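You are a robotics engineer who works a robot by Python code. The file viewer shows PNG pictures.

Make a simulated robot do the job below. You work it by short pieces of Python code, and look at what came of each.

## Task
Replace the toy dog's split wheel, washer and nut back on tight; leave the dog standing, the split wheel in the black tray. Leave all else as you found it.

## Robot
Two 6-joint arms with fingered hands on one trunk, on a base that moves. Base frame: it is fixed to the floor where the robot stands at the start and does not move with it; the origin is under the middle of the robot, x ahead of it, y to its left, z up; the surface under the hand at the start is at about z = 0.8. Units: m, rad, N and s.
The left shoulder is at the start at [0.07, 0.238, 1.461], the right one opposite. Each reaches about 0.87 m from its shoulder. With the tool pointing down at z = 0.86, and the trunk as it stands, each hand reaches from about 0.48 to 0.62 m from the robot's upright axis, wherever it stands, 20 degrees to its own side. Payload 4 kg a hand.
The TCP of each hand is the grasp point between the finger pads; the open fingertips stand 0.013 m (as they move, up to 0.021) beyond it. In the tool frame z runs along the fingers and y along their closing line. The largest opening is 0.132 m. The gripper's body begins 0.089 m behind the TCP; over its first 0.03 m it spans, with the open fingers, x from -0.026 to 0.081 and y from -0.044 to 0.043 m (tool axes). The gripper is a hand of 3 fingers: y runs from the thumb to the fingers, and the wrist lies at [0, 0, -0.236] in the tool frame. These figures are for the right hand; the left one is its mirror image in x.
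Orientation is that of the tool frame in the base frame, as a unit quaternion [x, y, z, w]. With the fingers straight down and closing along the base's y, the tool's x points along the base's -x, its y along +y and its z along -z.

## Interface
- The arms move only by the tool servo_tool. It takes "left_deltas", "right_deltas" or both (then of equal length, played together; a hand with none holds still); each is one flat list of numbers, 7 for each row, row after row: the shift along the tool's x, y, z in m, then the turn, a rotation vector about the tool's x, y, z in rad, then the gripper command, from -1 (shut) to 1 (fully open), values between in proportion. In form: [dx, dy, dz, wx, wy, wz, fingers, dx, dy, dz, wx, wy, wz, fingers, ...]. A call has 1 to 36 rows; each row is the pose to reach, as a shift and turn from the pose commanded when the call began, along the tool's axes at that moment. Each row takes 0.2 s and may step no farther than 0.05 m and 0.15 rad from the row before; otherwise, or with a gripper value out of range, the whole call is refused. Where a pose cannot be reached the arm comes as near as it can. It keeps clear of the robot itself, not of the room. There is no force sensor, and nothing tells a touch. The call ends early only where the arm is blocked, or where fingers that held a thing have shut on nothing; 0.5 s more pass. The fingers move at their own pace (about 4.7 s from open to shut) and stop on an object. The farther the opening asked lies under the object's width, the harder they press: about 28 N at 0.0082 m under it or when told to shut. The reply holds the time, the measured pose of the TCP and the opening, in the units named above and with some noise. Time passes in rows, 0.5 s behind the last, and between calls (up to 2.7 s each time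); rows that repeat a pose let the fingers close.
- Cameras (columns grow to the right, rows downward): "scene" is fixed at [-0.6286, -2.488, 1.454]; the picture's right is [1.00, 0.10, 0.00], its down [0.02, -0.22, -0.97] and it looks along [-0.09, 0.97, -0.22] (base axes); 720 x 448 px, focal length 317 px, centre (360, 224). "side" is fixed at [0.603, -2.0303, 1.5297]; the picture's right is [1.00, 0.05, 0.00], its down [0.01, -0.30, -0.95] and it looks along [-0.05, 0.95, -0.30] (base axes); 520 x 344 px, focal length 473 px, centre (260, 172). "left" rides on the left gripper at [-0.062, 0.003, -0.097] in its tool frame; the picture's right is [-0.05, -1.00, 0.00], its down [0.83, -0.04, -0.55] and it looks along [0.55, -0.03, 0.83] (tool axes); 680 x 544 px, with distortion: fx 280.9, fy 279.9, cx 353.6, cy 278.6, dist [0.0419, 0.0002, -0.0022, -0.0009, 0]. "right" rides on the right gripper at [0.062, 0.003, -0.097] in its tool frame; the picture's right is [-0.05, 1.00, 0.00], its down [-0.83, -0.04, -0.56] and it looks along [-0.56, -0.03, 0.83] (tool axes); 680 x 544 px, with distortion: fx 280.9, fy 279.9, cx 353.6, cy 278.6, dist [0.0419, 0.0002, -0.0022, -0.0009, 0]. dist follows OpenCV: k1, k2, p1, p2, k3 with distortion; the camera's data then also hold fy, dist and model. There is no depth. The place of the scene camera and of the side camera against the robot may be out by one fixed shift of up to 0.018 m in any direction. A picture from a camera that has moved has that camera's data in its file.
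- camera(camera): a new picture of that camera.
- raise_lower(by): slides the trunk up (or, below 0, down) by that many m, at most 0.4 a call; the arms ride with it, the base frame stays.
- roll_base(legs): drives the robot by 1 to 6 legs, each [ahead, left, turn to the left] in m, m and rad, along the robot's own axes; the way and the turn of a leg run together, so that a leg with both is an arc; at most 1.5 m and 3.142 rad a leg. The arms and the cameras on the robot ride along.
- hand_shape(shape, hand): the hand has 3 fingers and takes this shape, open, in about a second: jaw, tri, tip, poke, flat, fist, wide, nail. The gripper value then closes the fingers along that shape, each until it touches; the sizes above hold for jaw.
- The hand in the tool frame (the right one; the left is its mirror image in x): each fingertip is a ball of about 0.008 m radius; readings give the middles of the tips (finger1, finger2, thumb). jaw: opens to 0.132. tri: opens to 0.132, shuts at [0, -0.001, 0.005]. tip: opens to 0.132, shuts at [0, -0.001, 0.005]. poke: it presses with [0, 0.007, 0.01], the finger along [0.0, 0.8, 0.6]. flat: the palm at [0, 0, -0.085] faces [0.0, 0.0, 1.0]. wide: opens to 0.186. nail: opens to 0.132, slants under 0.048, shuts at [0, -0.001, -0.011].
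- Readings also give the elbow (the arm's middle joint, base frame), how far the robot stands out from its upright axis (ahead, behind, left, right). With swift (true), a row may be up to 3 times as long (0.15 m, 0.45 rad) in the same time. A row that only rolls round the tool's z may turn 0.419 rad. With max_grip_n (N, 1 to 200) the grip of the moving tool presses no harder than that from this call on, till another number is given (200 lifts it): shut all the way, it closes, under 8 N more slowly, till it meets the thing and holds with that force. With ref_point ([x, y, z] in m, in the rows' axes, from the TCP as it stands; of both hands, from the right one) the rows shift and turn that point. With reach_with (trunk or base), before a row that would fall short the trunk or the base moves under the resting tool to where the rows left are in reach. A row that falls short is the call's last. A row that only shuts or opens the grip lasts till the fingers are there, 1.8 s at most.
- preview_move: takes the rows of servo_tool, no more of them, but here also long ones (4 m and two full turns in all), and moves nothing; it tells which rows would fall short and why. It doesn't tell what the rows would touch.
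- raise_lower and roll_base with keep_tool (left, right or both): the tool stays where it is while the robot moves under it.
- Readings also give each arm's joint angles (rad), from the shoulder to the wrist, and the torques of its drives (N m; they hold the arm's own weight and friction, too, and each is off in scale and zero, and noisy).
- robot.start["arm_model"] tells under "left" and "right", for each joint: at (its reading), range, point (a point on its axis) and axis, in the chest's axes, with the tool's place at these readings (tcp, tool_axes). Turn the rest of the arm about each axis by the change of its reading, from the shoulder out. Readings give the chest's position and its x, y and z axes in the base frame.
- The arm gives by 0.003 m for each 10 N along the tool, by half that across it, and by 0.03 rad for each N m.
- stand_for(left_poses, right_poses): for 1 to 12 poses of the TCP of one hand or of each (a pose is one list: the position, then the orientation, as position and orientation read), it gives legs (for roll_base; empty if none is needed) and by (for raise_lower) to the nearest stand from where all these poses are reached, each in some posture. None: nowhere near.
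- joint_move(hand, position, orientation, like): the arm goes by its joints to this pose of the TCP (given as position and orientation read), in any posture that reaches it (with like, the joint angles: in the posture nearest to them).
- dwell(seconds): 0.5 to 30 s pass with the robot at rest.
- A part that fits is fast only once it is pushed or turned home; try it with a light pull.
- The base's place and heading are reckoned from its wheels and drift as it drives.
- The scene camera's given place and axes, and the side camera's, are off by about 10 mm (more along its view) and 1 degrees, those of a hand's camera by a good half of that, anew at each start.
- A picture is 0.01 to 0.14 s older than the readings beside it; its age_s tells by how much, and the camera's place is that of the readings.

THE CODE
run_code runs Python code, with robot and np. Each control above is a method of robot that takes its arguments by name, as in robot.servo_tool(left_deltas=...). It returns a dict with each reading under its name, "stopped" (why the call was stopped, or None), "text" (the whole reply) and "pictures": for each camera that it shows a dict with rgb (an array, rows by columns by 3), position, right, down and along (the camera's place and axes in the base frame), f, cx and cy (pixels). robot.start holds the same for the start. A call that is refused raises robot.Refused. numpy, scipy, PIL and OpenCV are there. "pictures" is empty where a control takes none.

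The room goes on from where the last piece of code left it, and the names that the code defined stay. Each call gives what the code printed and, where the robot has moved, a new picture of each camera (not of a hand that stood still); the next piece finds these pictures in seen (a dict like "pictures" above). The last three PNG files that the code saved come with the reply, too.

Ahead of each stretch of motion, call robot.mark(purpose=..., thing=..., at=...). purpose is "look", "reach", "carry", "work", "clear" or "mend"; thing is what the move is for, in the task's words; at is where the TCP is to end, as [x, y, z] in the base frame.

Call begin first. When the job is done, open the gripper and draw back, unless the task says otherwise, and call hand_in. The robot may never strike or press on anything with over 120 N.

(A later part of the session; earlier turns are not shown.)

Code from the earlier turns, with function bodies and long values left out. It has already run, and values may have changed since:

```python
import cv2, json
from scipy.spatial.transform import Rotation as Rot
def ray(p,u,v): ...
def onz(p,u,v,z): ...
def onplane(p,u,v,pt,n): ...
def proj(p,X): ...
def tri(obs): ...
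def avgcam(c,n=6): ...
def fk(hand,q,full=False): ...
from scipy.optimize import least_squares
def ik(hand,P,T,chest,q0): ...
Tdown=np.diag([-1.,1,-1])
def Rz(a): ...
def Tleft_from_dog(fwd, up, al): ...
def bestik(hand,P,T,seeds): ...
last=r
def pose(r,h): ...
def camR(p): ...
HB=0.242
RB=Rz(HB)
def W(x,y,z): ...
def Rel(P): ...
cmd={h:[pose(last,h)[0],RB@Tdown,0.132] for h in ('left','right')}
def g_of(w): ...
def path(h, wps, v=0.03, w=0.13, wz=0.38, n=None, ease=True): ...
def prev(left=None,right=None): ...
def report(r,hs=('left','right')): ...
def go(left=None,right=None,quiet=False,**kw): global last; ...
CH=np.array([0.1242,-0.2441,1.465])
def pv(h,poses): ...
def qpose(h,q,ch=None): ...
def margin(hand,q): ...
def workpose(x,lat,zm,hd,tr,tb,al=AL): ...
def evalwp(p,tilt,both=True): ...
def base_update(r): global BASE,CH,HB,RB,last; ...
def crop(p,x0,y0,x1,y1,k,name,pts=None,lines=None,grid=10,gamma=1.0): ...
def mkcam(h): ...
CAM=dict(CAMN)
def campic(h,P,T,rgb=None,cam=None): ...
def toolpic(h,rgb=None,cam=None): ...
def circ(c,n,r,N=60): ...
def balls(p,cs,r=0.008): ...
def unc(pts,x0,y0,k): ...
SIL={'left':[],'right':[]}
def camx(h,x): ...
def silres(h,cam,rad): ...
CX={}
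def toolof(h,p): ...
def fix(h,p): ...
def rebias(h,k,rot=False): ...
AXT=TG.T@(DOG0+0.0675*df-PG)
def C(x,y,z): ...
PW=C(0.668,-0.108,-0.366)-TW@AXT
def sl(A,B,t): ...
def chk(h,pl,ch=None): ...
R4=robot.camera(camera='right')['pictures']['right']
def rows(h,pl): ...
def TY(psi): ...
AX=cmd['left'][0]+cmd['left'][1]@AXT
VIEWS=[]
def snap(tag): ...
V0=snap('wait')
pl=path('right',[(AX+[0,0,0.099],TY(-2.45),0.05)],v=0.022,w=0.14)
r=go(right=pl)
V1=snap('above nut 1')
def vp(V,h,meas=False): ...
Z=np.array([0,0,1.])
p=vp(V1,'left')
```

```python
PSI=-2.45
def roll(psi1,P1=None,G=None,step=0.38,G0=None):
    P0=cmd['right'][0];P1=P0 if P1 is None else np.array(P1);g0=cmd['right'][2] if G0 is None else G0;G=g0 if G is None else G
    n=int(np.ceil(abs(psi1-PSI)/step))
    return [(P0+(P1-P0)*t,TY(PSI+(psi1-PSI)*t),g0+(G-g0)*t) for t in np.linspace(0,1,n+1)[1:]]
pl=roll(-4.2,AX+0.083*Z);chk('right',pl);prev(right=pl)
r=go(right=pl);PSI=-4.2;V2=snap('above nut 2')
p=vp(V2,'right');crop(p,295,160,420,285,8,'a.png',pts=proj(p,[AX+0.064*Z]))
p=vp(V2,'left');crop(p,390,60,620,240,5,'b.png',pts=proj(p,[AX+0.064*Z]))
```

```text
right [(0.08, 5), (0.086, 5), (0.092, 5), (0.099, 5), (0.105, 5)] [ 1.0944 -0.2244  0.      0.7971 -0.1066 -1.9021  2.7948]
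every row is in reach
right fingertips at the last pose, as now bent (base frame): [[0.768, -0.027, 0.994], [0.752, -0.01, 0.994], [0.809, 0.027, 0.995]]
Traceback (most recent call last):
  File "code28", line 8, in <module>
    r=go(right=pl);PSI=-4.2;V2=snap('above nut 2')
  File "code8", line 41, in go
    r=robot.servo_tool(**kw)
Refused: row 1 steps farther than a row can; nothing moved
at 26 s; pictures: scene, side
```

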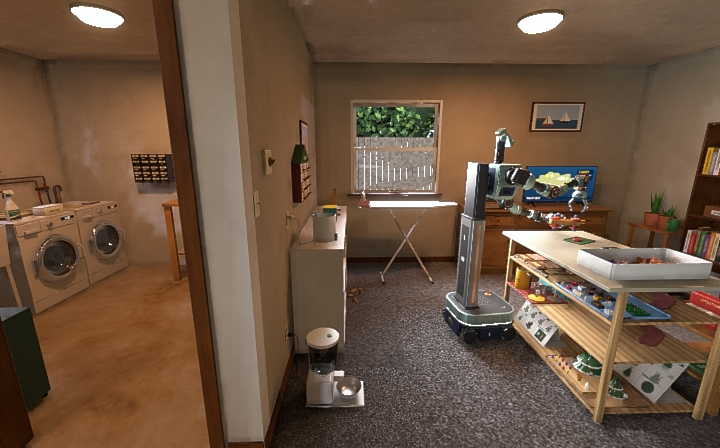

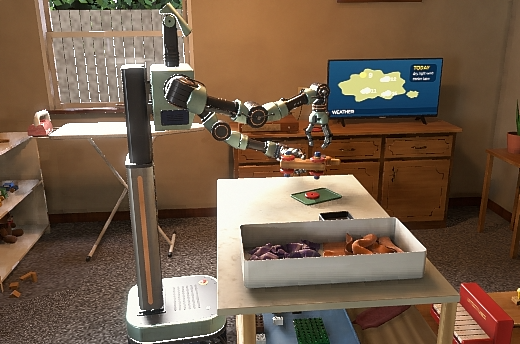

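```python
pl=roll(-4.2,AX+0.083*Z,step=0.148)
r=go(right=pl);PSI=-4.2;V2=snap('above nut 2')
p=vp(V2,'right');crop(p,295,160,420,285,8,'a.png',pts=proj(p,[AX+0.064*Z]))
p=vp(V2,'left');crop(p,390,60,620,240,5,'b.png',pts=proj(p,[AX+0.064*Z]))
```

```text
t 28.5 stopped None chest z 1.2815
["right joints allow a turn about the tool's z of: [0.175, -5.76]"]
left [0.7226 0.0332 0.916 ] err mm [-0.2  0.5  0.2] rot [ 0.001  0.006 -0.003] open 0.0361 q [0.59, -0.127, 0.0, 0.698, 1.546, -1.272, 1.281] tau [19.26, -5.93, 0.16, 8.05, 1.9, -0.78, -0.17] tips [[-0.0118, 0.0267, 0.0049], [0.0112, 0.0262, 0.0058], [0.0001, -0.0234, 0.0024]]
right [0.7834 0.0042 0.9986] err mm [-1.   0.7 -0.2] rot [-0.003  0.003 -0.002] open 0.0498 q [1.107, -0.223, 0.0, 0.773, -0.105, -1.888, 2.796] tau [17.19, -2.71, 0.35, 5.64, -0.1, 0.05, -0.04] tips [[0.0125, 0.0334, 0.0053], [-0.0115, 0.0329, 0.0042], [-0.0001, -0.0341, 0.0042]]
at 29 s; pictures: scene, right, side, a.png, b.png
```

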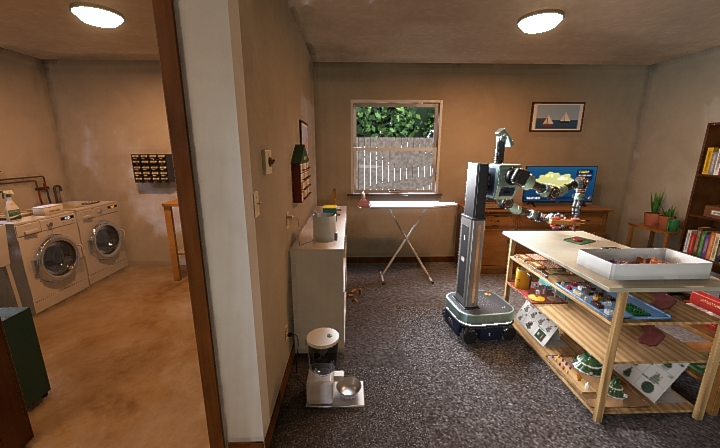

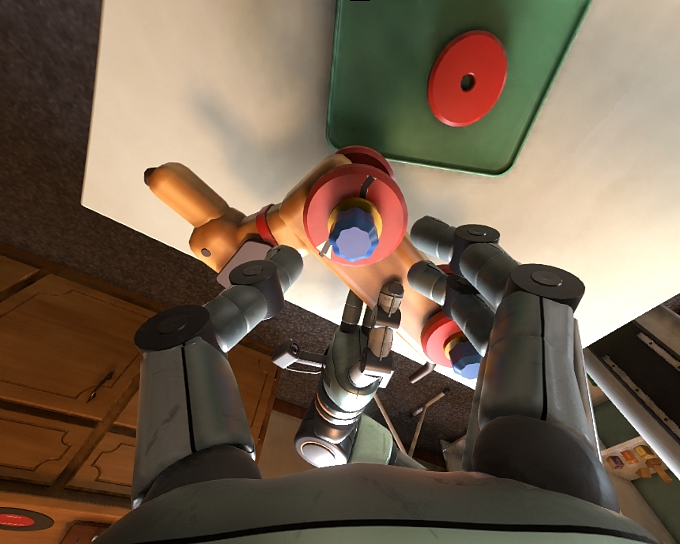

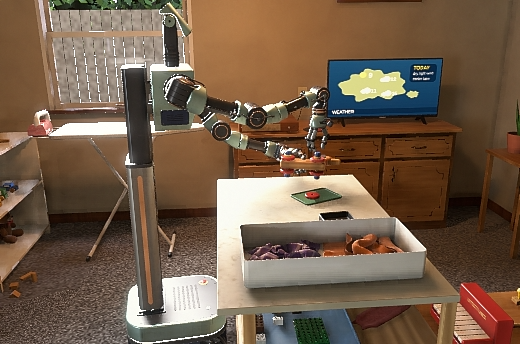

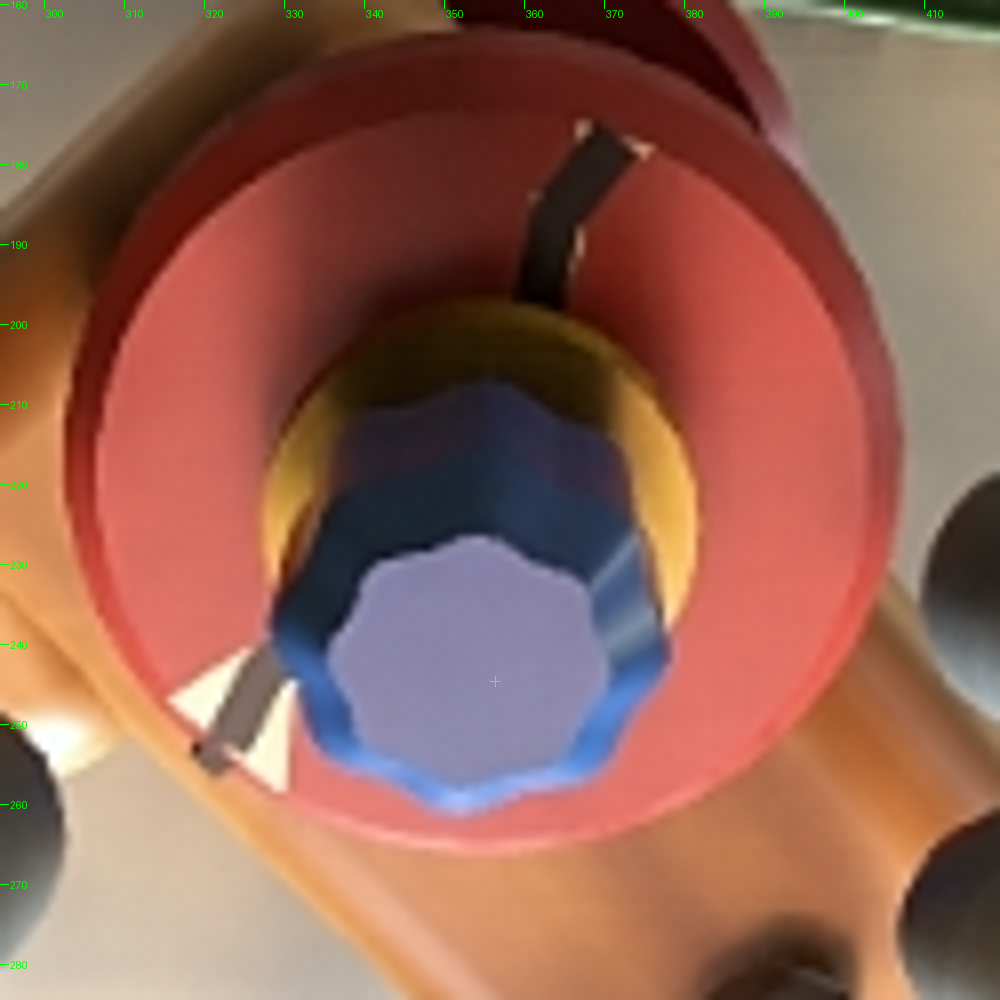

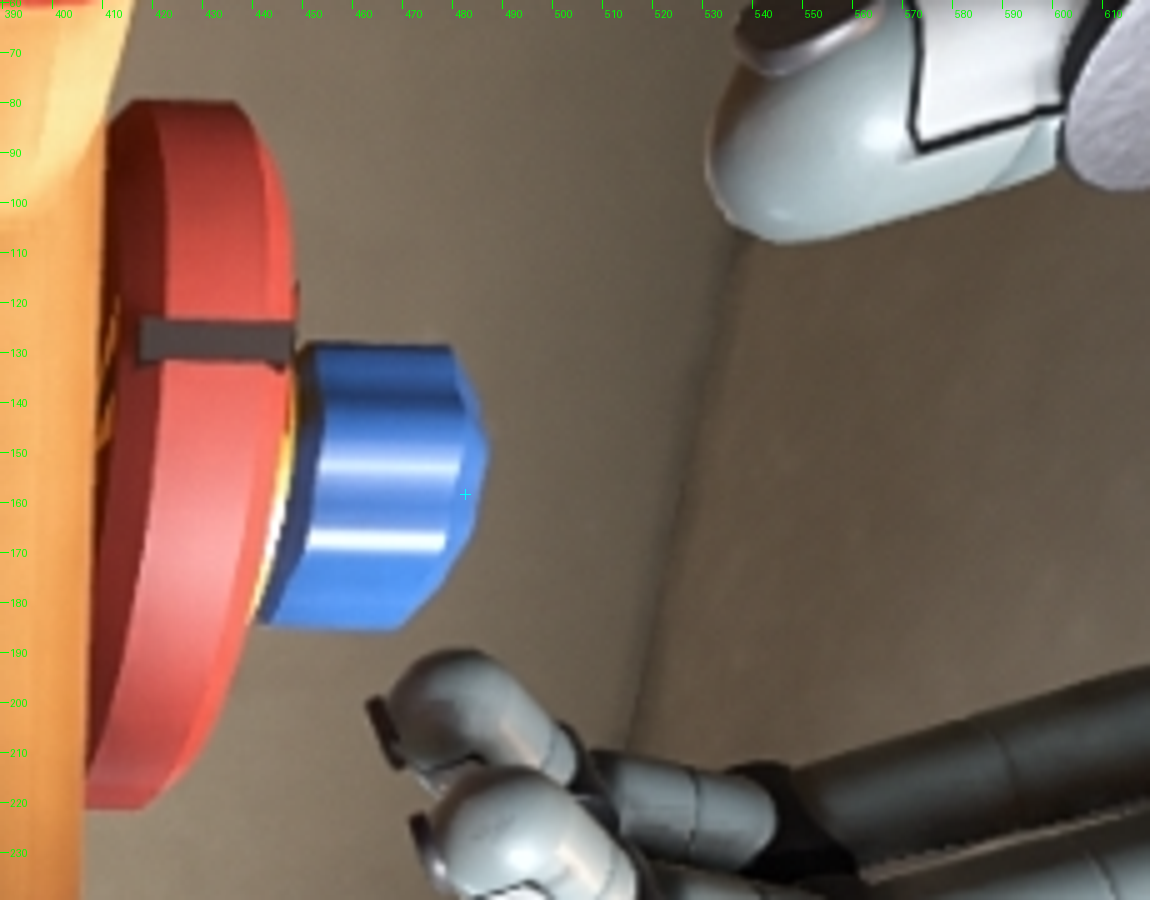

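```python
from scipy.ndimage import map_coordinates, gaussian_filter
def edges(rgb,uv,rng=3,minc=8,sig=0.6):
    # strongest colour step along the normal of the curve uv
    im=gaussian_filter(np.sqrt(rgb.astype(float)*255),(sig,sig,0));t=np.gradient(uv,axis=0);n=np.stack([t[:,1],-t[:,0]],1);n/=np.linalg.norm(n,axis=1)[:,None]
    s=np.arange(-rng-0.5,rng+0.51,0.25);out=[]
    for a,b in zip(uv,n):
        q=a+np.outer(s,b);v=np.stack([map_coordinates(im[:,:,c],[q[:,1],q[:,0]],order=1) for c in range(3)],1)
        g=np.linalg.norm(v[4:]-v[:-4],axis=1);i=g.argmax()
        if 1<i<len(g)-2 and g[i]>minc:
            w=g[i-2:i+3]-g[i-2:i+3].min();out.append(a+b*(np.dot(w,s[i:i+5])/max(w.sum(),1e-9)))
    return np.array(out)
def rays(p,uv):
    K=np.array([[p['f'],0,p['cx']],[0,p['fy'],p['cy']],[0,0,1]])
    xy=cv2.undistortPoints(np.array(uv,float).reshape(-1,1,2),K,np.array(p['dist'],float)).reshape(-1,2)
    d=np.c_[xy,np.ones(len(xy))]@camR(p).T;return d/np.linalg.norm(d,axis=1)[:,None]
def planepts(p,uv,c,n=Z):
    d=rays(p,uv);return p['position']+d*(np.dot(np.array(c)-p['position'],n)/(d@n))[:,None]
def fitcirc(X):
    A=np.c_[2*X[:,:2],np.ones(len(X))];s=np.linalg.lstsq(A,(X[:,:2]**2).sum(1),rcond=None)[0];x0=np.r_[s[:2],np.sqrt(s[2]+s[0]**2+s[1]**2)]
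    r_=least_squares(lambda x:(np.linalg.norm(X[:,:2]-x[:2],axis=1)-x[2])*1000,x0,loss='cauchy',f_scale=0.2,x_scale=0.001)
    return np.r_[r_.x[:2],X[:,2].mean()],r_.x[2],np.median(abs(r_.fun))
def circle_from(p,uv,z,rng=2,sel=None,minc=6):
    c,rad,_=fitcirc(planepts(p,uv,[0,0,z]));q=proj(p,circ(c,Z,rad,72))
    E=edges(p['rgb'],q,rng,minc)
    if sel is not None: E=E[sel(E)]
    return fitcirc(planepts(p,E,[0,0,z])),E
p1,p2,p0=vp(V1,'right'),vp(V2,'right'),vp(V0,'right')
zt=AX[2]+0.039
(f1,E1)=circle_from(p1,unc([(108,530),(202,287),(500,148),(800,280),(917,540),(872,733),(180,770)],295,150,9),zt,1.5,lambda E:E[:,1]<238)
(f2,E2)=circle_from(p2,unc([(96,460),(200,215),(480,108),(780,230),(867,460),(820,660),(167,699)],295,160,8),zt,1.5,lambda E:E[:,1]<243)
print('wheel top face',f1,f2)
(g1,G1)=circle_from(p1,unc([(290,580),(350,425),(510,352),(690,430),(748,580)],295,150,9),zt+0.003,1.5,lambda E:E[:,1]<217)
(g2,G2)=circle_from(p2,unc([(260,510),(320,368),(480,298),(640,365),(700,510)],295,160,8),zt+0.003,1.5,lambda E:E[:,1]<232)
print('washer',g1,g2)
OBS={'nut':[(1,*unc([(517.5,706.6)],295,150,9)[0]),(2,*unc([(470.9,662.9)],295,160,8)[0])]}
for n_,a,b in (('A',(202,287),(286,793)),('B',(342,176),(167,699)),('C',(872,733),(581,127)),('D',(832,778),(648,150))):
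    OBS[n_]=[(1,*unc([a],295,150,9)[0]),(2,*unc([b],295,160,8)[0])]
for n_,o in OBS.items():
    for m in (False,True):
        X,e=tri([(vp(VIEWS[i],'right',m),u,v) for i,u,v in o]);print(n_,m,((X-AX)*1000).round(1),np.round(np.array(e)*1000,2))
crop(p0,245,45,345,150,8,'a.png');crop(p2,415,20,520,135,8,'b.png');crop(R4,0,0,680,544,1.5,'c.png',grid=50)
```

```text
wheel top face (array([0.7829, 0.0061, 0.9548]), np.float64(0.028627099633573114), np.float64(0.08638777061572428)) (array([0.7858, 0.0032, 0.9548]), np.float64(0.028495708880963182), np.float64(0.04555396188096229))
washer (array([0.7836, 0.0066, 0.9578]), np.float64(0.01585558832109379), np.float64(0.07367008820181702)) (array([0.7866, 0.0026, 0.9578]), np.float64(0.015805387415248097), np.float64(0.08908096160858622))
nut False [-0.6  1.9 59.4] [1.12 1.12]
nut True [ 0.6  1.2 62.3] [0.1 0.1]
A False [-5.1 30.6 34.1] [1.12 1.12]
A True [-3.8 29.3 37.4] [0.13 0.13]
B False [ 7.3 30.  34.1] [1.34 1.34]
B True [ 8.3 28.8 37.3] [0.07 0.07]
C False [ 12.3 -24.8  35.1] [1.34 1.34]
C True [ 13.2 -24.9  38.7] [0.04 0.04]
D False [  7.5 -26.5  33.9] [1.29 1.29]
D True [  8.6 -26.6  37.6] [0.09 0.09]
at 29 s; pictures: a.png, b.png, c.png
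```

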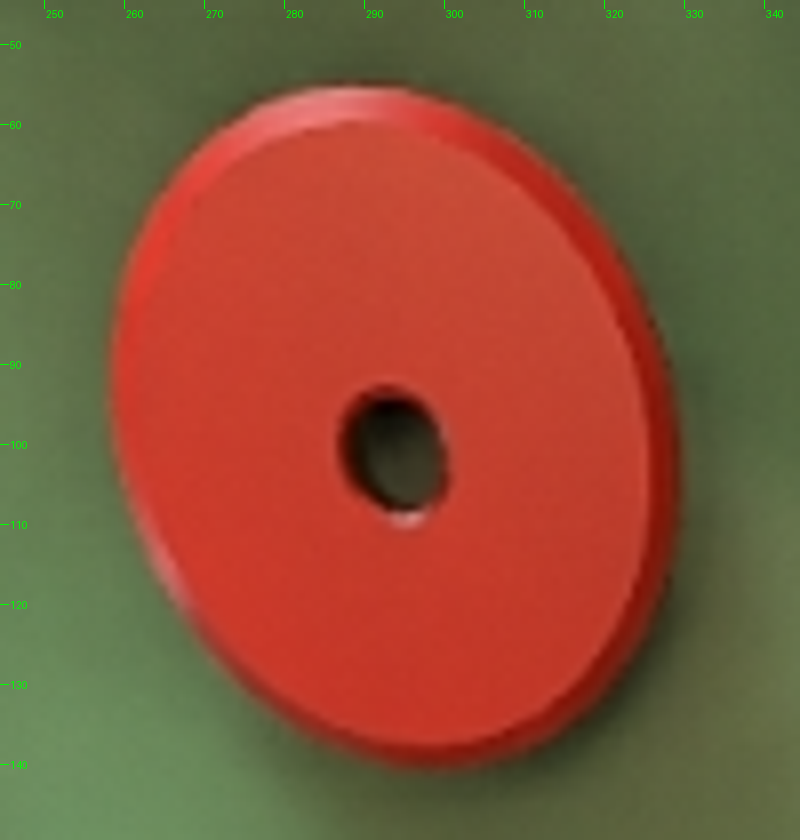

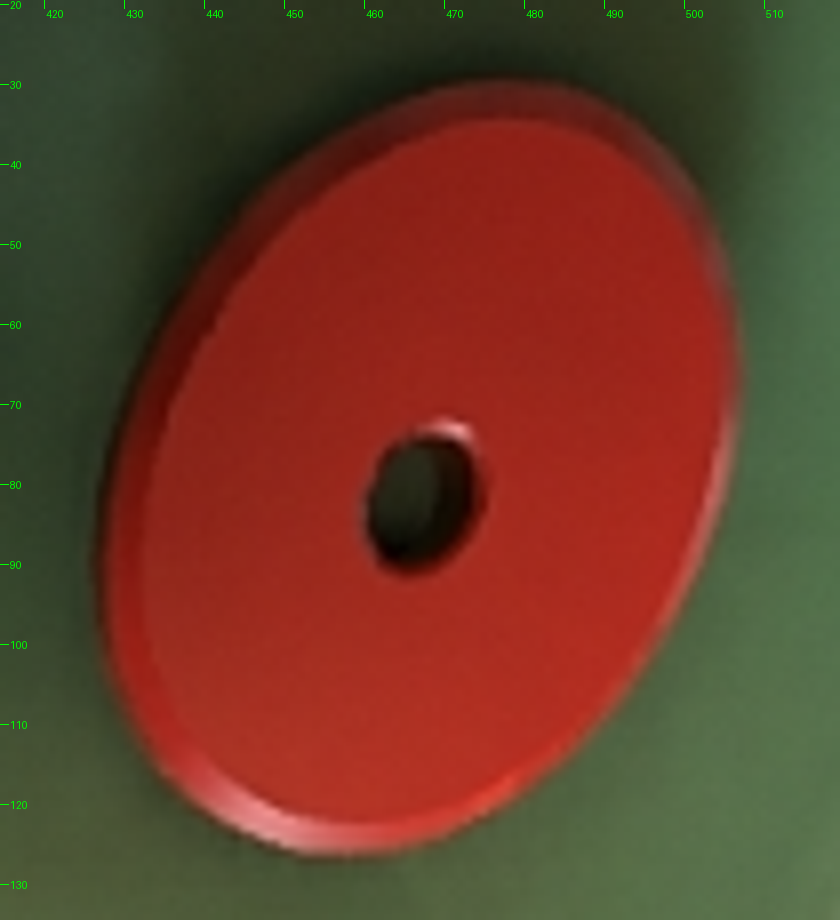

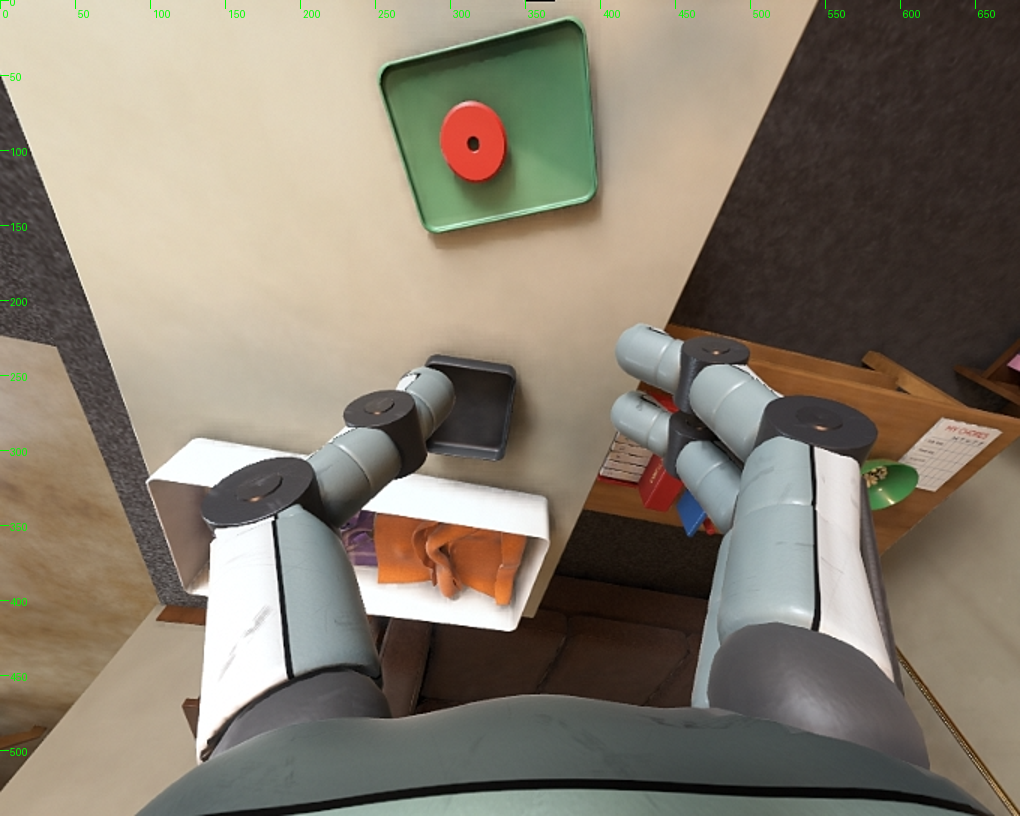

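```python
for i,uv in ((0,unc([(137,400),(200,200),(360,120),(580,250),(650,490),(560,700),(430,745),(220,630)],245,45,8)),(2,unc([(140,580),(260,255),(505,119),(680,220),(725,390),(600,710),(370,825),(210,755)],415,20,8))):
    p=vp(VIEWS[i],'right',True);f,E=circle_from(p,uv,0.82,1.5);print(f);OBS.setdefault('spare',[]).append((i,*proj(p,f[0])[0]))
OBS['spare'].append((1,*unc([(871,952)],295,150,9)[0]))
print(tri([(vp(VIEWS[i],'right',True),u,v) for i,u,v in OBS['spare']]+[(fix('right',R4),315,95.5)]))
# fingertip outlines at this opening
p=toolpic('right',V0['right']['rgb']);allE=[]
for c,b,sg in zip(last['right_fingertips'],balls(p,last['right_fingertips']),(-1,-1,1)):
    E=edges(p['rgb'],b,3,10);m=b.mean(0);E=E[sg*(E[:,0]-m[0])>4];SIL['right'].append((c,[tuple(e) for e in E[::4]]));allE+=list(E)
crop(p,250,200,470,310,5,'a.png',pts=allE[::2],lines=balls(p,last['right_fingertips']))
def BA():
    names=list(OBS);X0=[tri([(vp(VIEWS[i],'right',True),u,v) for i,u,v in OBS[n_]])[0] for n_ in names];vs=sorted({o[0] for n_ in names for o in OBS[n_]})
    def f(x):
        cam=camx('right',x);o=[silres('right',cam,0.008)/0.0007,x[:3]/0.012,x[3:6]/0.01];ps={}
        for k,i in enumerate(vs):
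            d=x[6+6*k:12+6*k];P_,T_=pose(VIEWS[i]['r'],'right');ps[i]=campic('right',P_+d[:3],Rot.from_rotvec(d[3:]).as_matrix()@T_,None,cam);o+=[d[:3]/0.0004,d[3:]/0.002]
        for k,n_ in enumerate(names):
            X=x[6+6*len(vs)+3*k:][:3]
            for i,u,v in OBS[n_]: o.append((proj(ps[i],X)[0]-[u,v])/0.3)
        return np.concatenate(o)
    r_=least_squares(f,np.r_[CX['right'][:6],np.zeros(6*len(vs)),np.ravel(X0)],x_scale=0.001,loss='soft_l1')
    sd=np.sqrt(np.diag(np.linalg.inv(r_.jac.T@r_.jac)))
    print('cam',r_.x[:6],'+-',sd[:6],'cost',r_.cost);CX['right']=r_.x[:6];CAM['right']=camx('right',r_.x)
    out={n_:r_.x[6+6*len(vs)+3*k:][:3] for k,n_ in enumerate(names)}
    for k,n_ in enumerate(names): print(n_,out[n_],sd[6+6*len(vs)+3*k:][:3])
    return out
PT=BA();print((PT['nut']-AX)*1000)
pL=vp(V2,'left',True)
def tipsW(r_,h='right'):
    P_,T_=pose(r_,h);return P_+np.array(r_[h+'_fingertips'])@T_.T
N0=PT['nut'];ax0=np.r_[N0[:2],AX[2]]
L=[proj(pL,circ(ax0+z*Z,Z,rad)) for z,rad in ((0.0625,0.009),(0.0575,0.0135),(0.0435,0.0135),(0.041,0.016),(0.038,0.0285),(0.0345,0.0315),(0.026,0.0315),(0.0225,0.0285))]
crop(pL,390,60,620,250,5,'b.png',lines=L+balls(pL,tipsW(last)))
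```

```text
(array([ 0.7536, -0.1103,  0.82  ]), np.float64(0.028957192158120863), np.float64(0.0829628067292431))
(array([ 0.7566, -0.1096,  0.82  ]), np.float64(0.02889932676418923), np.float64(0.08346619799847604))
(array([ 0.7534, -0.111 ,  0.814 ]), [0.0007112236876406553, 0.0017194669033207116, 0.001915424713658089, 0.0027950143677215496])
cam [ 0.0061 -0.0016 -0.0155 -0.0091  0.0069 -0.0029] +- [0.0007 0.0006 0.0005 0.0029 0.004  0.0032] cost 9.527273071794127
nut [0.7849 0.0046 0.9777] [0.0004 0.0004 0.001 ]
A [0.7805 0.0327 0.9528] [0.0005 0.0004 0.0011]
B [0.7926 0.0321 0.9527] [0.0005 0.0004 0.0011]
C [ 0.7973 -0.0217  0.9543] [0.0004 0.0004 0.0012]
D [ 0.7926 -0.0233  0.9531] [0.0004 0.0004 0.0012]
spare [ 0.7549 -0.1101  0.8186] [0.0008 0.0008 0.0029]
[ 0.4635  1.1053 61.8546]
at 29 s; pictures: a.png, b.png
```

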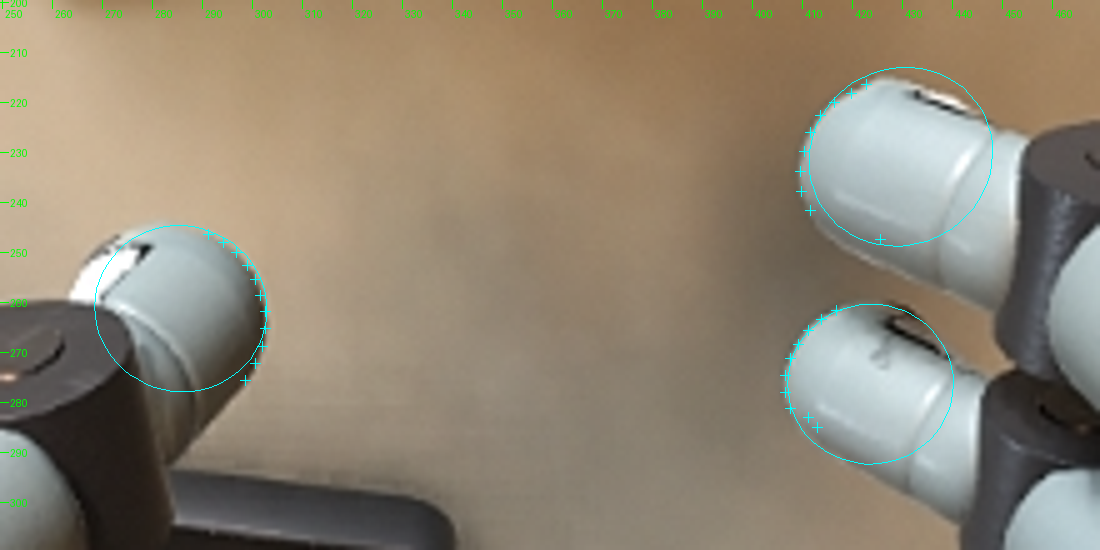

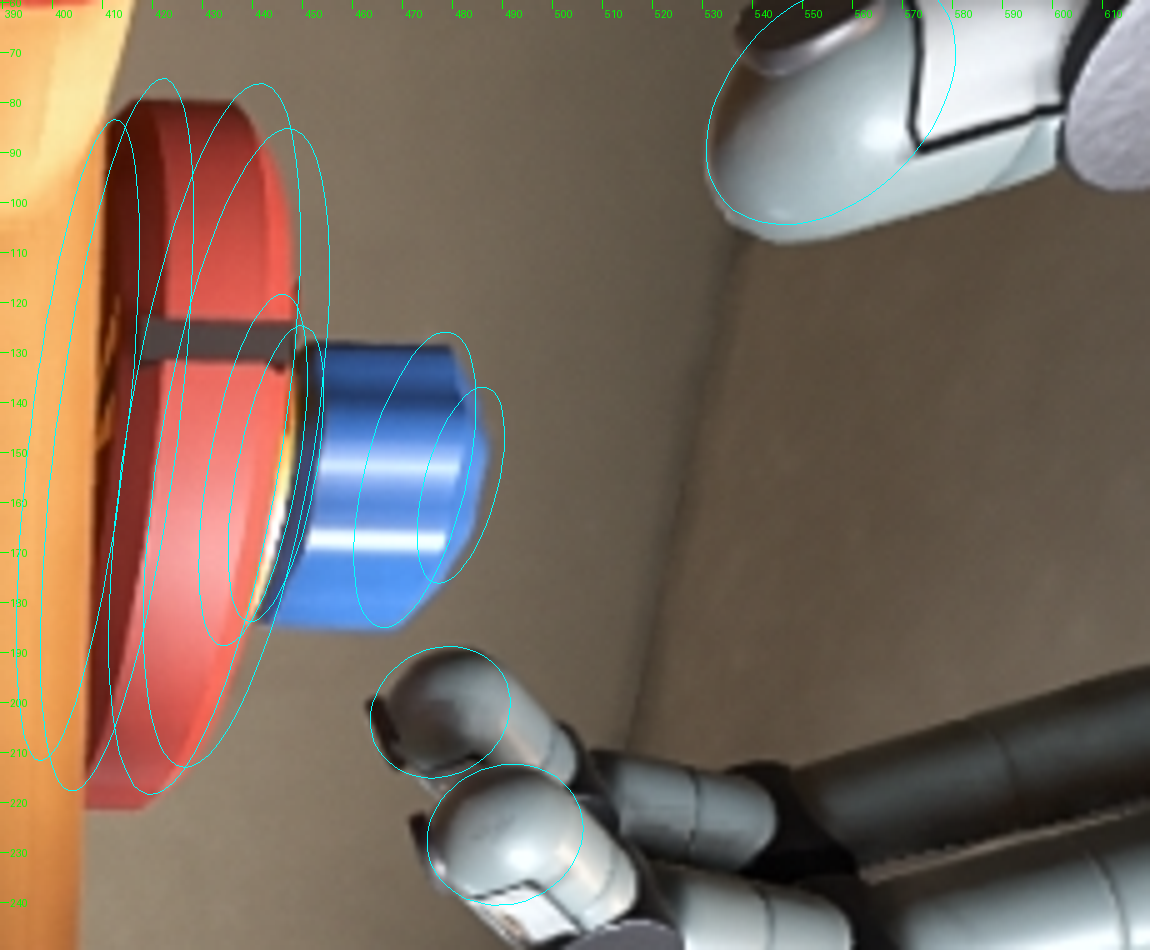

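```python
AXY=np.array([0.7848,0.0046,0]);NO=np.array([0.0003,0.0015,0])
def at(z,psi,off=None,xy=None):
    off=NO if off is None else off;xy=AXY if xy is None else xy
    return np.array([xy[0],xy[1],z])-TY(psi)@np.array([off[0],off[1],0])
pl=path('right',[(at(0.972,PSI),TY(PSI),0.038)],v=0.009)
r=go(right=pl);V3=snap('around nut')
def show(V,k=1):
    crop(V['right'],280,170,440,320,6,'a.png');crop(V['left'],390,60,600,250,5,'b.png')
show(V3)
```

```text
t 29.6 stopped None chest z 1.2815
["right joints allow a turn about the tool's z of: [0.175, -5.76]"]
left [0.7226 0.0332 0.9161] err mm [-0.2  0.5  0.3] rot [ 0.001  0.006 -0.003] open 0.0361 q [0.59, -0.127, 0.0, 0.698, 1.546, -1.272, 1.281] tau [19.06, -6.04, 0.28, 8.0, 1.9, -0.75, -0.18] tips [[-0.0118, 0.0267, 0.0049], [0.0112, 0.0262, 0.0058], [0.0001, -0.0234, 0.0024]]
right [0.7857 0.0052 0.9711] err mm [ 0.  -0.6 -0.9] rot [-0.002  0.005  0.005] open 0.0369 q [1.091, -0.223, 0.0, 0.714, -0.105, -1.815, 2.798] tau [16.93, -2.58, 0.38, 6.22, -0.11, -0.15, -0.13] tips [[0.0118, 0.0258, 0.0042], [-0.0116, 0.0254, 0.0048], [0.0002, -0.0268, 0.005]]
at 30 s; pictures: scene, right, side, a.png, b.png
```

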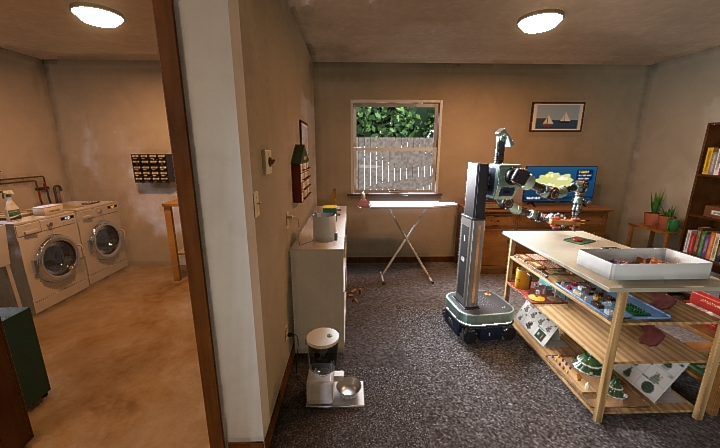

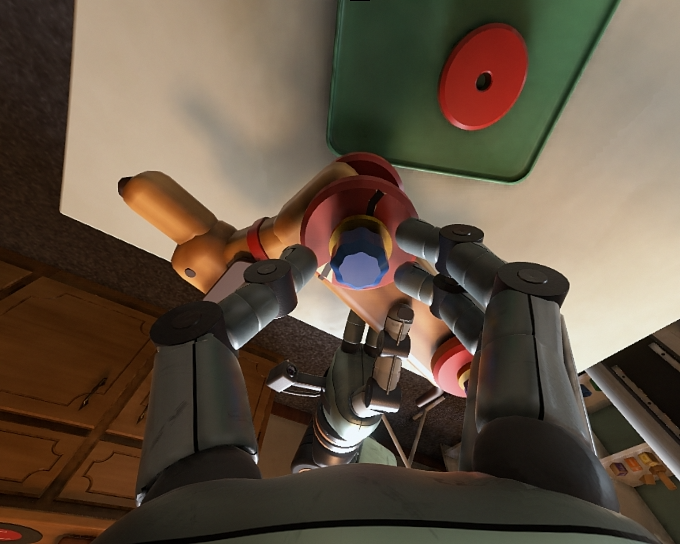

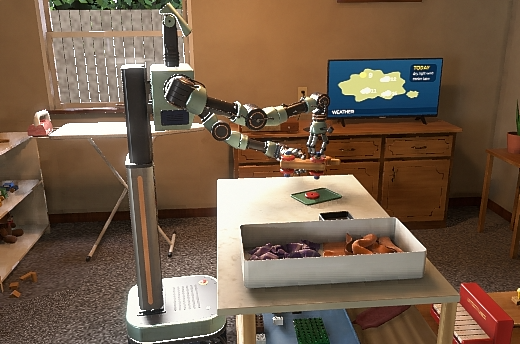

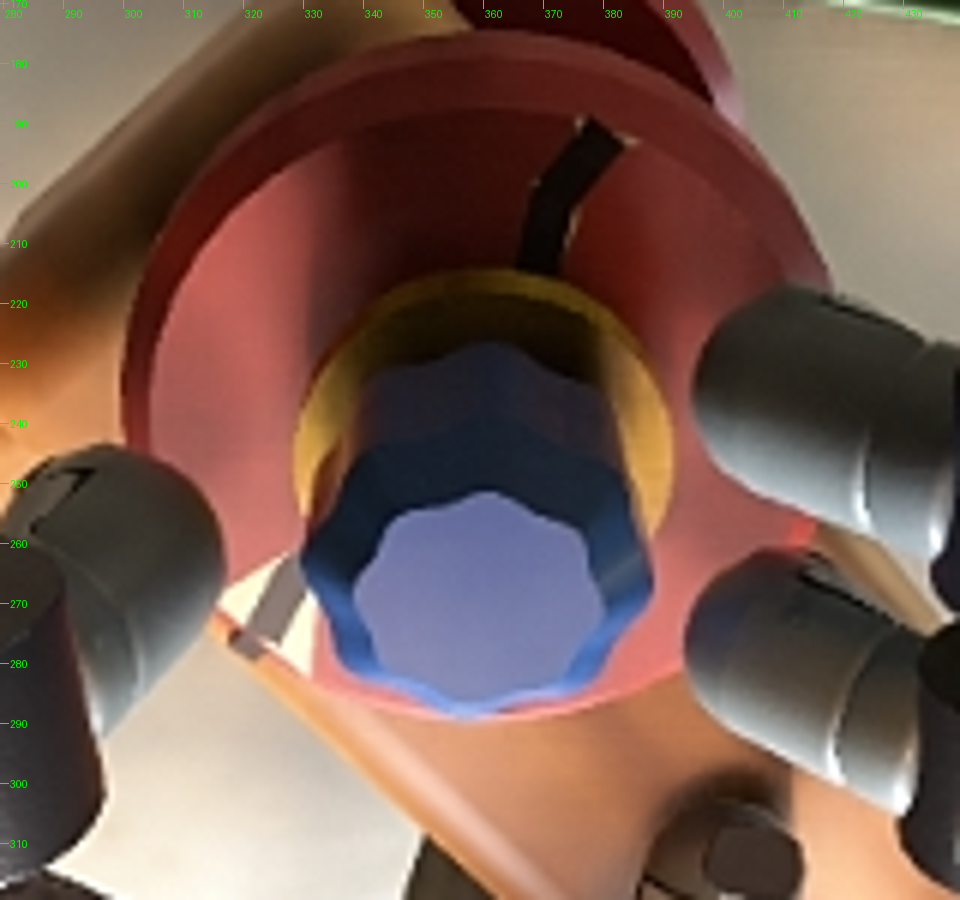

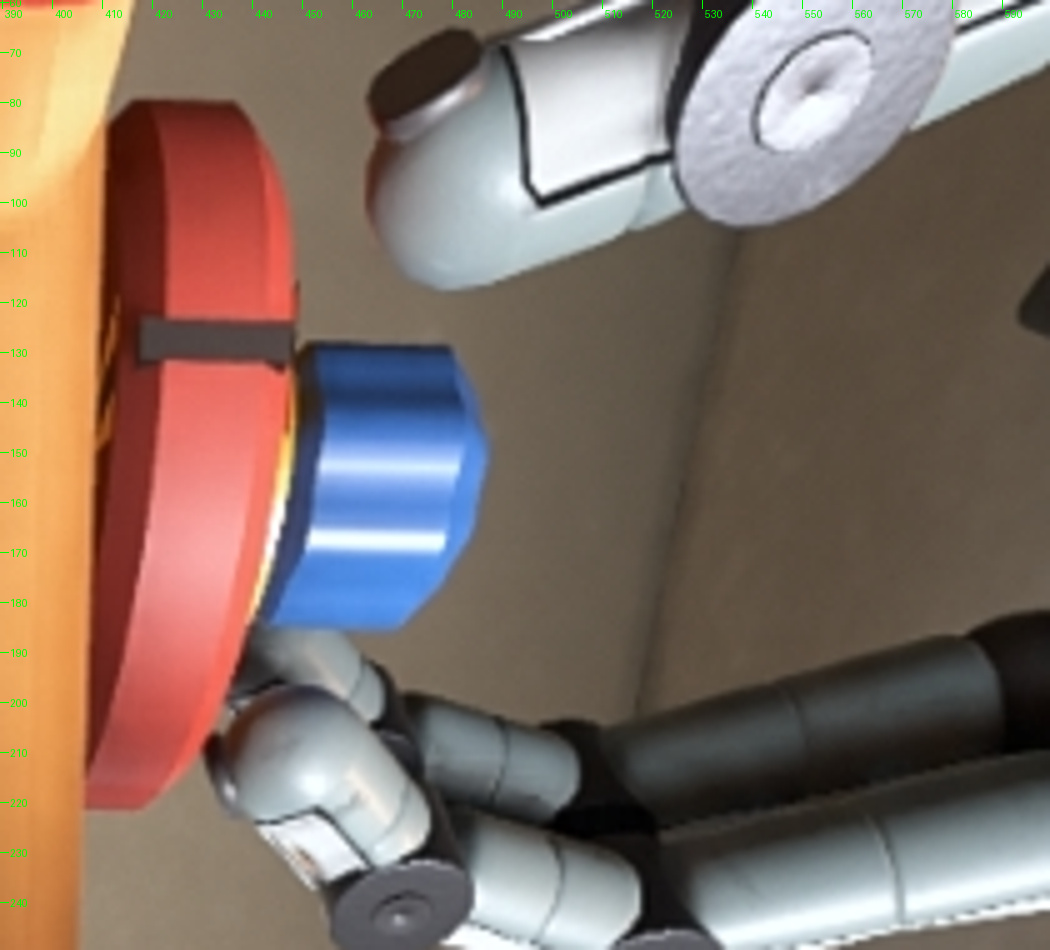

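```python
robot.mark(purpose='work',thing='nut',at=[float(x) for x in cmd['right'][0]])
r=go(right=[(cmd['right'][0],TY(PSI),0.0)]);V4=snap('nut gripped')
def screw(psi1,z0,z1,G=0.0,step=0.148,off=None):
    n=int(np.ceil(abs(psi1-PSI)/step))
    return [(at(z0+(z1-z0)*t,PSI+(psi1-PSI)*t,off),TY(PSI+(psi1-PSI)*t),G) for t in np.linspace(0,1,n+1)[1:]]
if 0.016<r['right_opening']<0.028:
    r=go(right=screw(-2.63,0.972,0.9728));PSI=-2.63;V5=snap('quarter')
    show(V5)
crop(V4['right'],280,170,440,320,6,'c.png')
```

```text
t 31.3 stopped None chest z 1.2815
["right joints allow a turn about the tool's z of: [0.175, -5.76]"]
left [0.7226 0.0332 0.9162] err mm [-0.2  0.5  0.4] rot [ 0.     0.004 -0.004] open 0.0361 q [0.59, -0.127, 0.0, 0.696, 1.546, -1.274, 1.279] tau [19.38, -5.56, 0.32, 7.6, 1.81, -0.83, -0.13] tips [[-0.0118, 0.0267, 0.0049], [0.0112, 0.0262, 0.0058], [0.0001, -0.0234, 0.0024]]
right [0.7853 0.0049 0.9715] err mm [-0.4 -0.9 -0.5] rot [-0.004  0.006  0.007] open 0.0168 q [1.089, -0.223, 0.0, 0.717, -0.106, -1.819, 2.794] tau [17.43, -2.88, 0.57, 5.99, -0.06, 0.0, -0.04] tips [[0.0115, 0.0166, 0.0052], [-0.0124, 0.0161, 0.0055], [0.0002, -0.0147, 0.004]]
t 34.0 stopped None chest z 1.2815
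["right joints allow a turn about the tool's z of: [1.745, -4.189]"]
left [0.7231 0.0327 0.9166] err mm [ 0.3 -0.   0.8] rot [ 0.     0.004 -0.002] open 0.0362 q [0.592, -0.127, 0.0, 0.696, 1.546, -1.272, 1.279] tau [16.68, -4.12, 0.2, 7.25, 1.36, -0.88, -0.17] tips [[-0.0118, 0.0267, 0.0049], [0.0112, 0.0262, 0.0058], [0.0001, -0.0234, 0.0024]]
right [0.7843 0.006  0.9721] err mm [ 0.7  0.5 -0.7] rot [ 0.001 -0.002 -0.001] open 0.017 q [1.07, -0.229, 0.0, 0.757, -0.113, -1.833, 1.229] tau [17.83, -2.34, 0.33, 7.15, -0.43, 0.26, -0.04] tips [[0.0117, 0.0169, 0.0047], [-0.012, 0.0146, 0.0033], [-0.0003, -0.0152, 0.0033]]
at 34 s; pictures: scene, right, side, a.png, b.png, c.png
```

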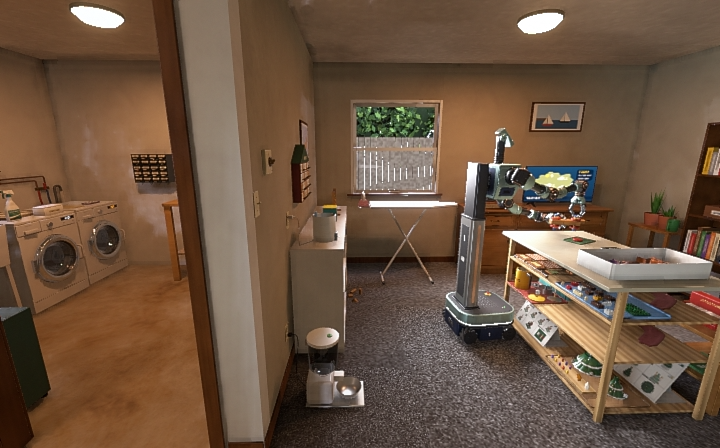

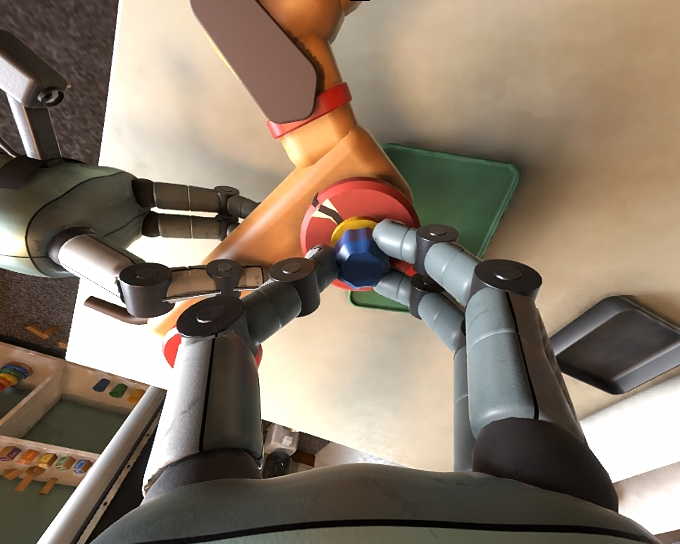

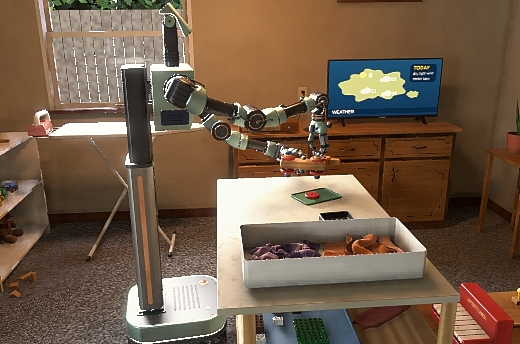

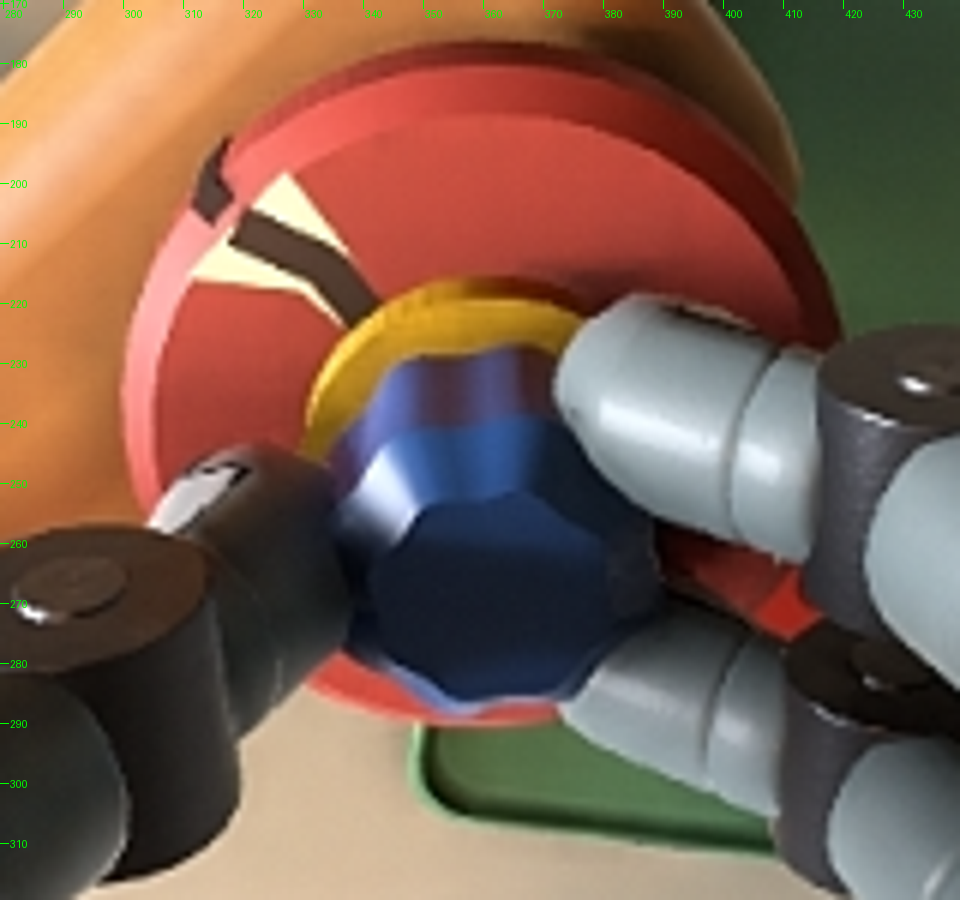

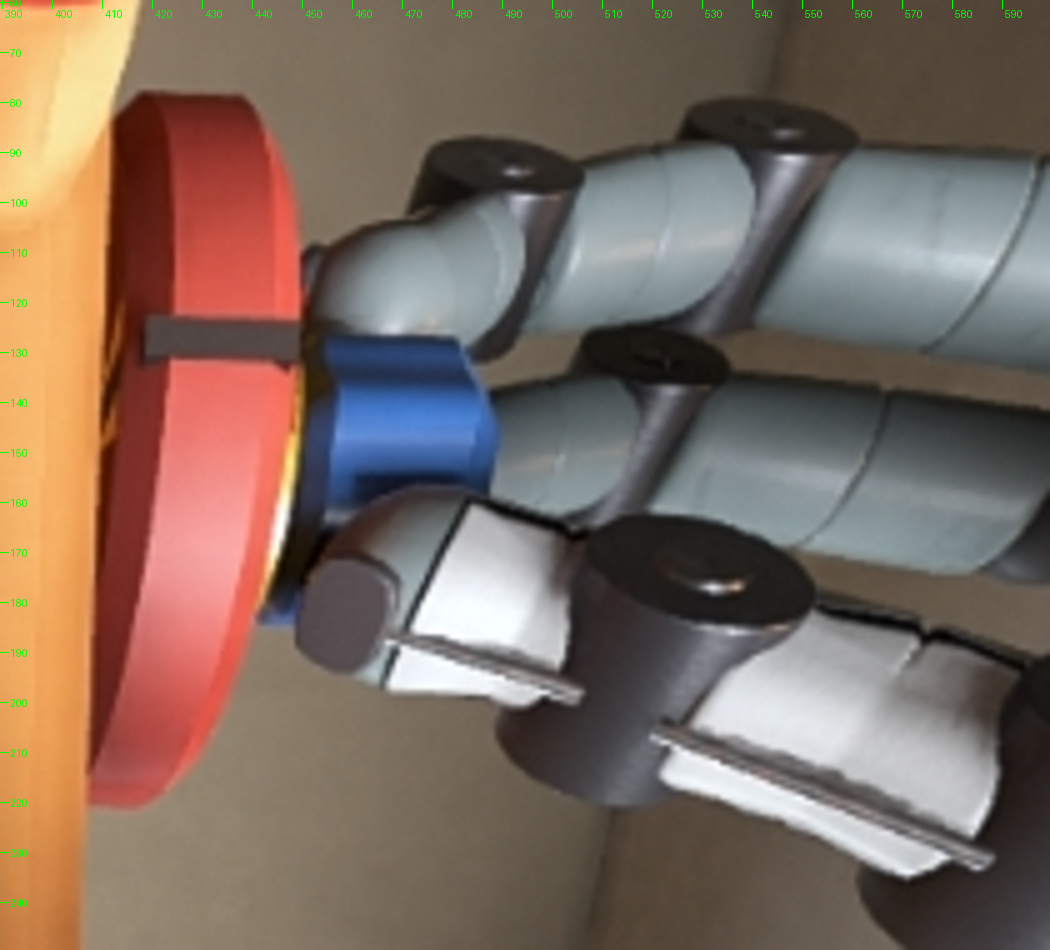

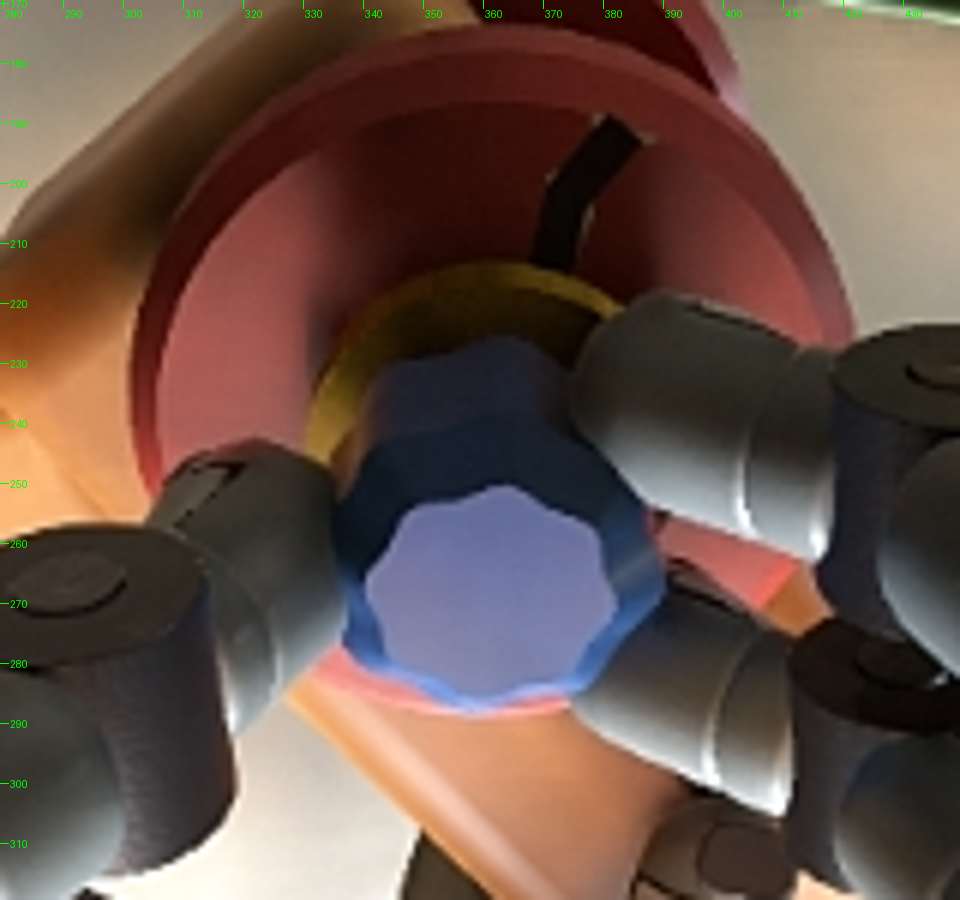

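```python
def turn(psi1,z0,z1,G=0.0,step=0.3,off=None,pre=(),post=(),**kw):
    global PSI
    try: r=go(right=list(pre)+screw(psi1,z0,z1,G,step,off)+list(post),**kw)
    except robot.Refused as e:
        print('refused',e);r=go(right=list(pre)+screw(psi1,z0,z1,G,0.148,off)+list(post),**kw)
    PSI=psi1;return r
r=turn(1.45,0.9725,0.9737);V6=snap('stroke 1');show(V6)
```

```text
t 37.3 stopped None chest z 1.2815
["right joints allow a turn about the tool's z of: [5.76, 0.0]"]
left [0.7226 0.0332 0.916 ] err mm [-0.2  0.5  0.2] rot [ 0.004  0.002 -0.002] open 0.0361 q [0.59, -0.127, 0.0, 0.698, 1.546, -1.272, 1.278] tau [19.35, -5.98, 0.22, 8.12, 1.89, -0.62, -0.01] tips [[-0.0118, 0.0267, 0.0049], [0.0112, 0.0262, 0.0058], [0.0001, -0.0234, 0.0024]]
right [0.7875 0.0056 0.9727] err mm [ 1.2  0.5 -1. ] rot [-0.006 -0.    -0.   ] open 0.0171 q [1.091, -0.223, 0.0, 0.719, -0.112, -1.817, -2.85] tau [16.95, -3.29, 0.38, 5.54, -0.08, -0.23, -0.07] tips [[0.0117, 0.0169, 0.0047], [-0.012, 0.0146, 0.0033], [-0.0003, -0.0152, 0.0033]]
at 37 s; pictures: scene, right, side, a.png, b.png
```

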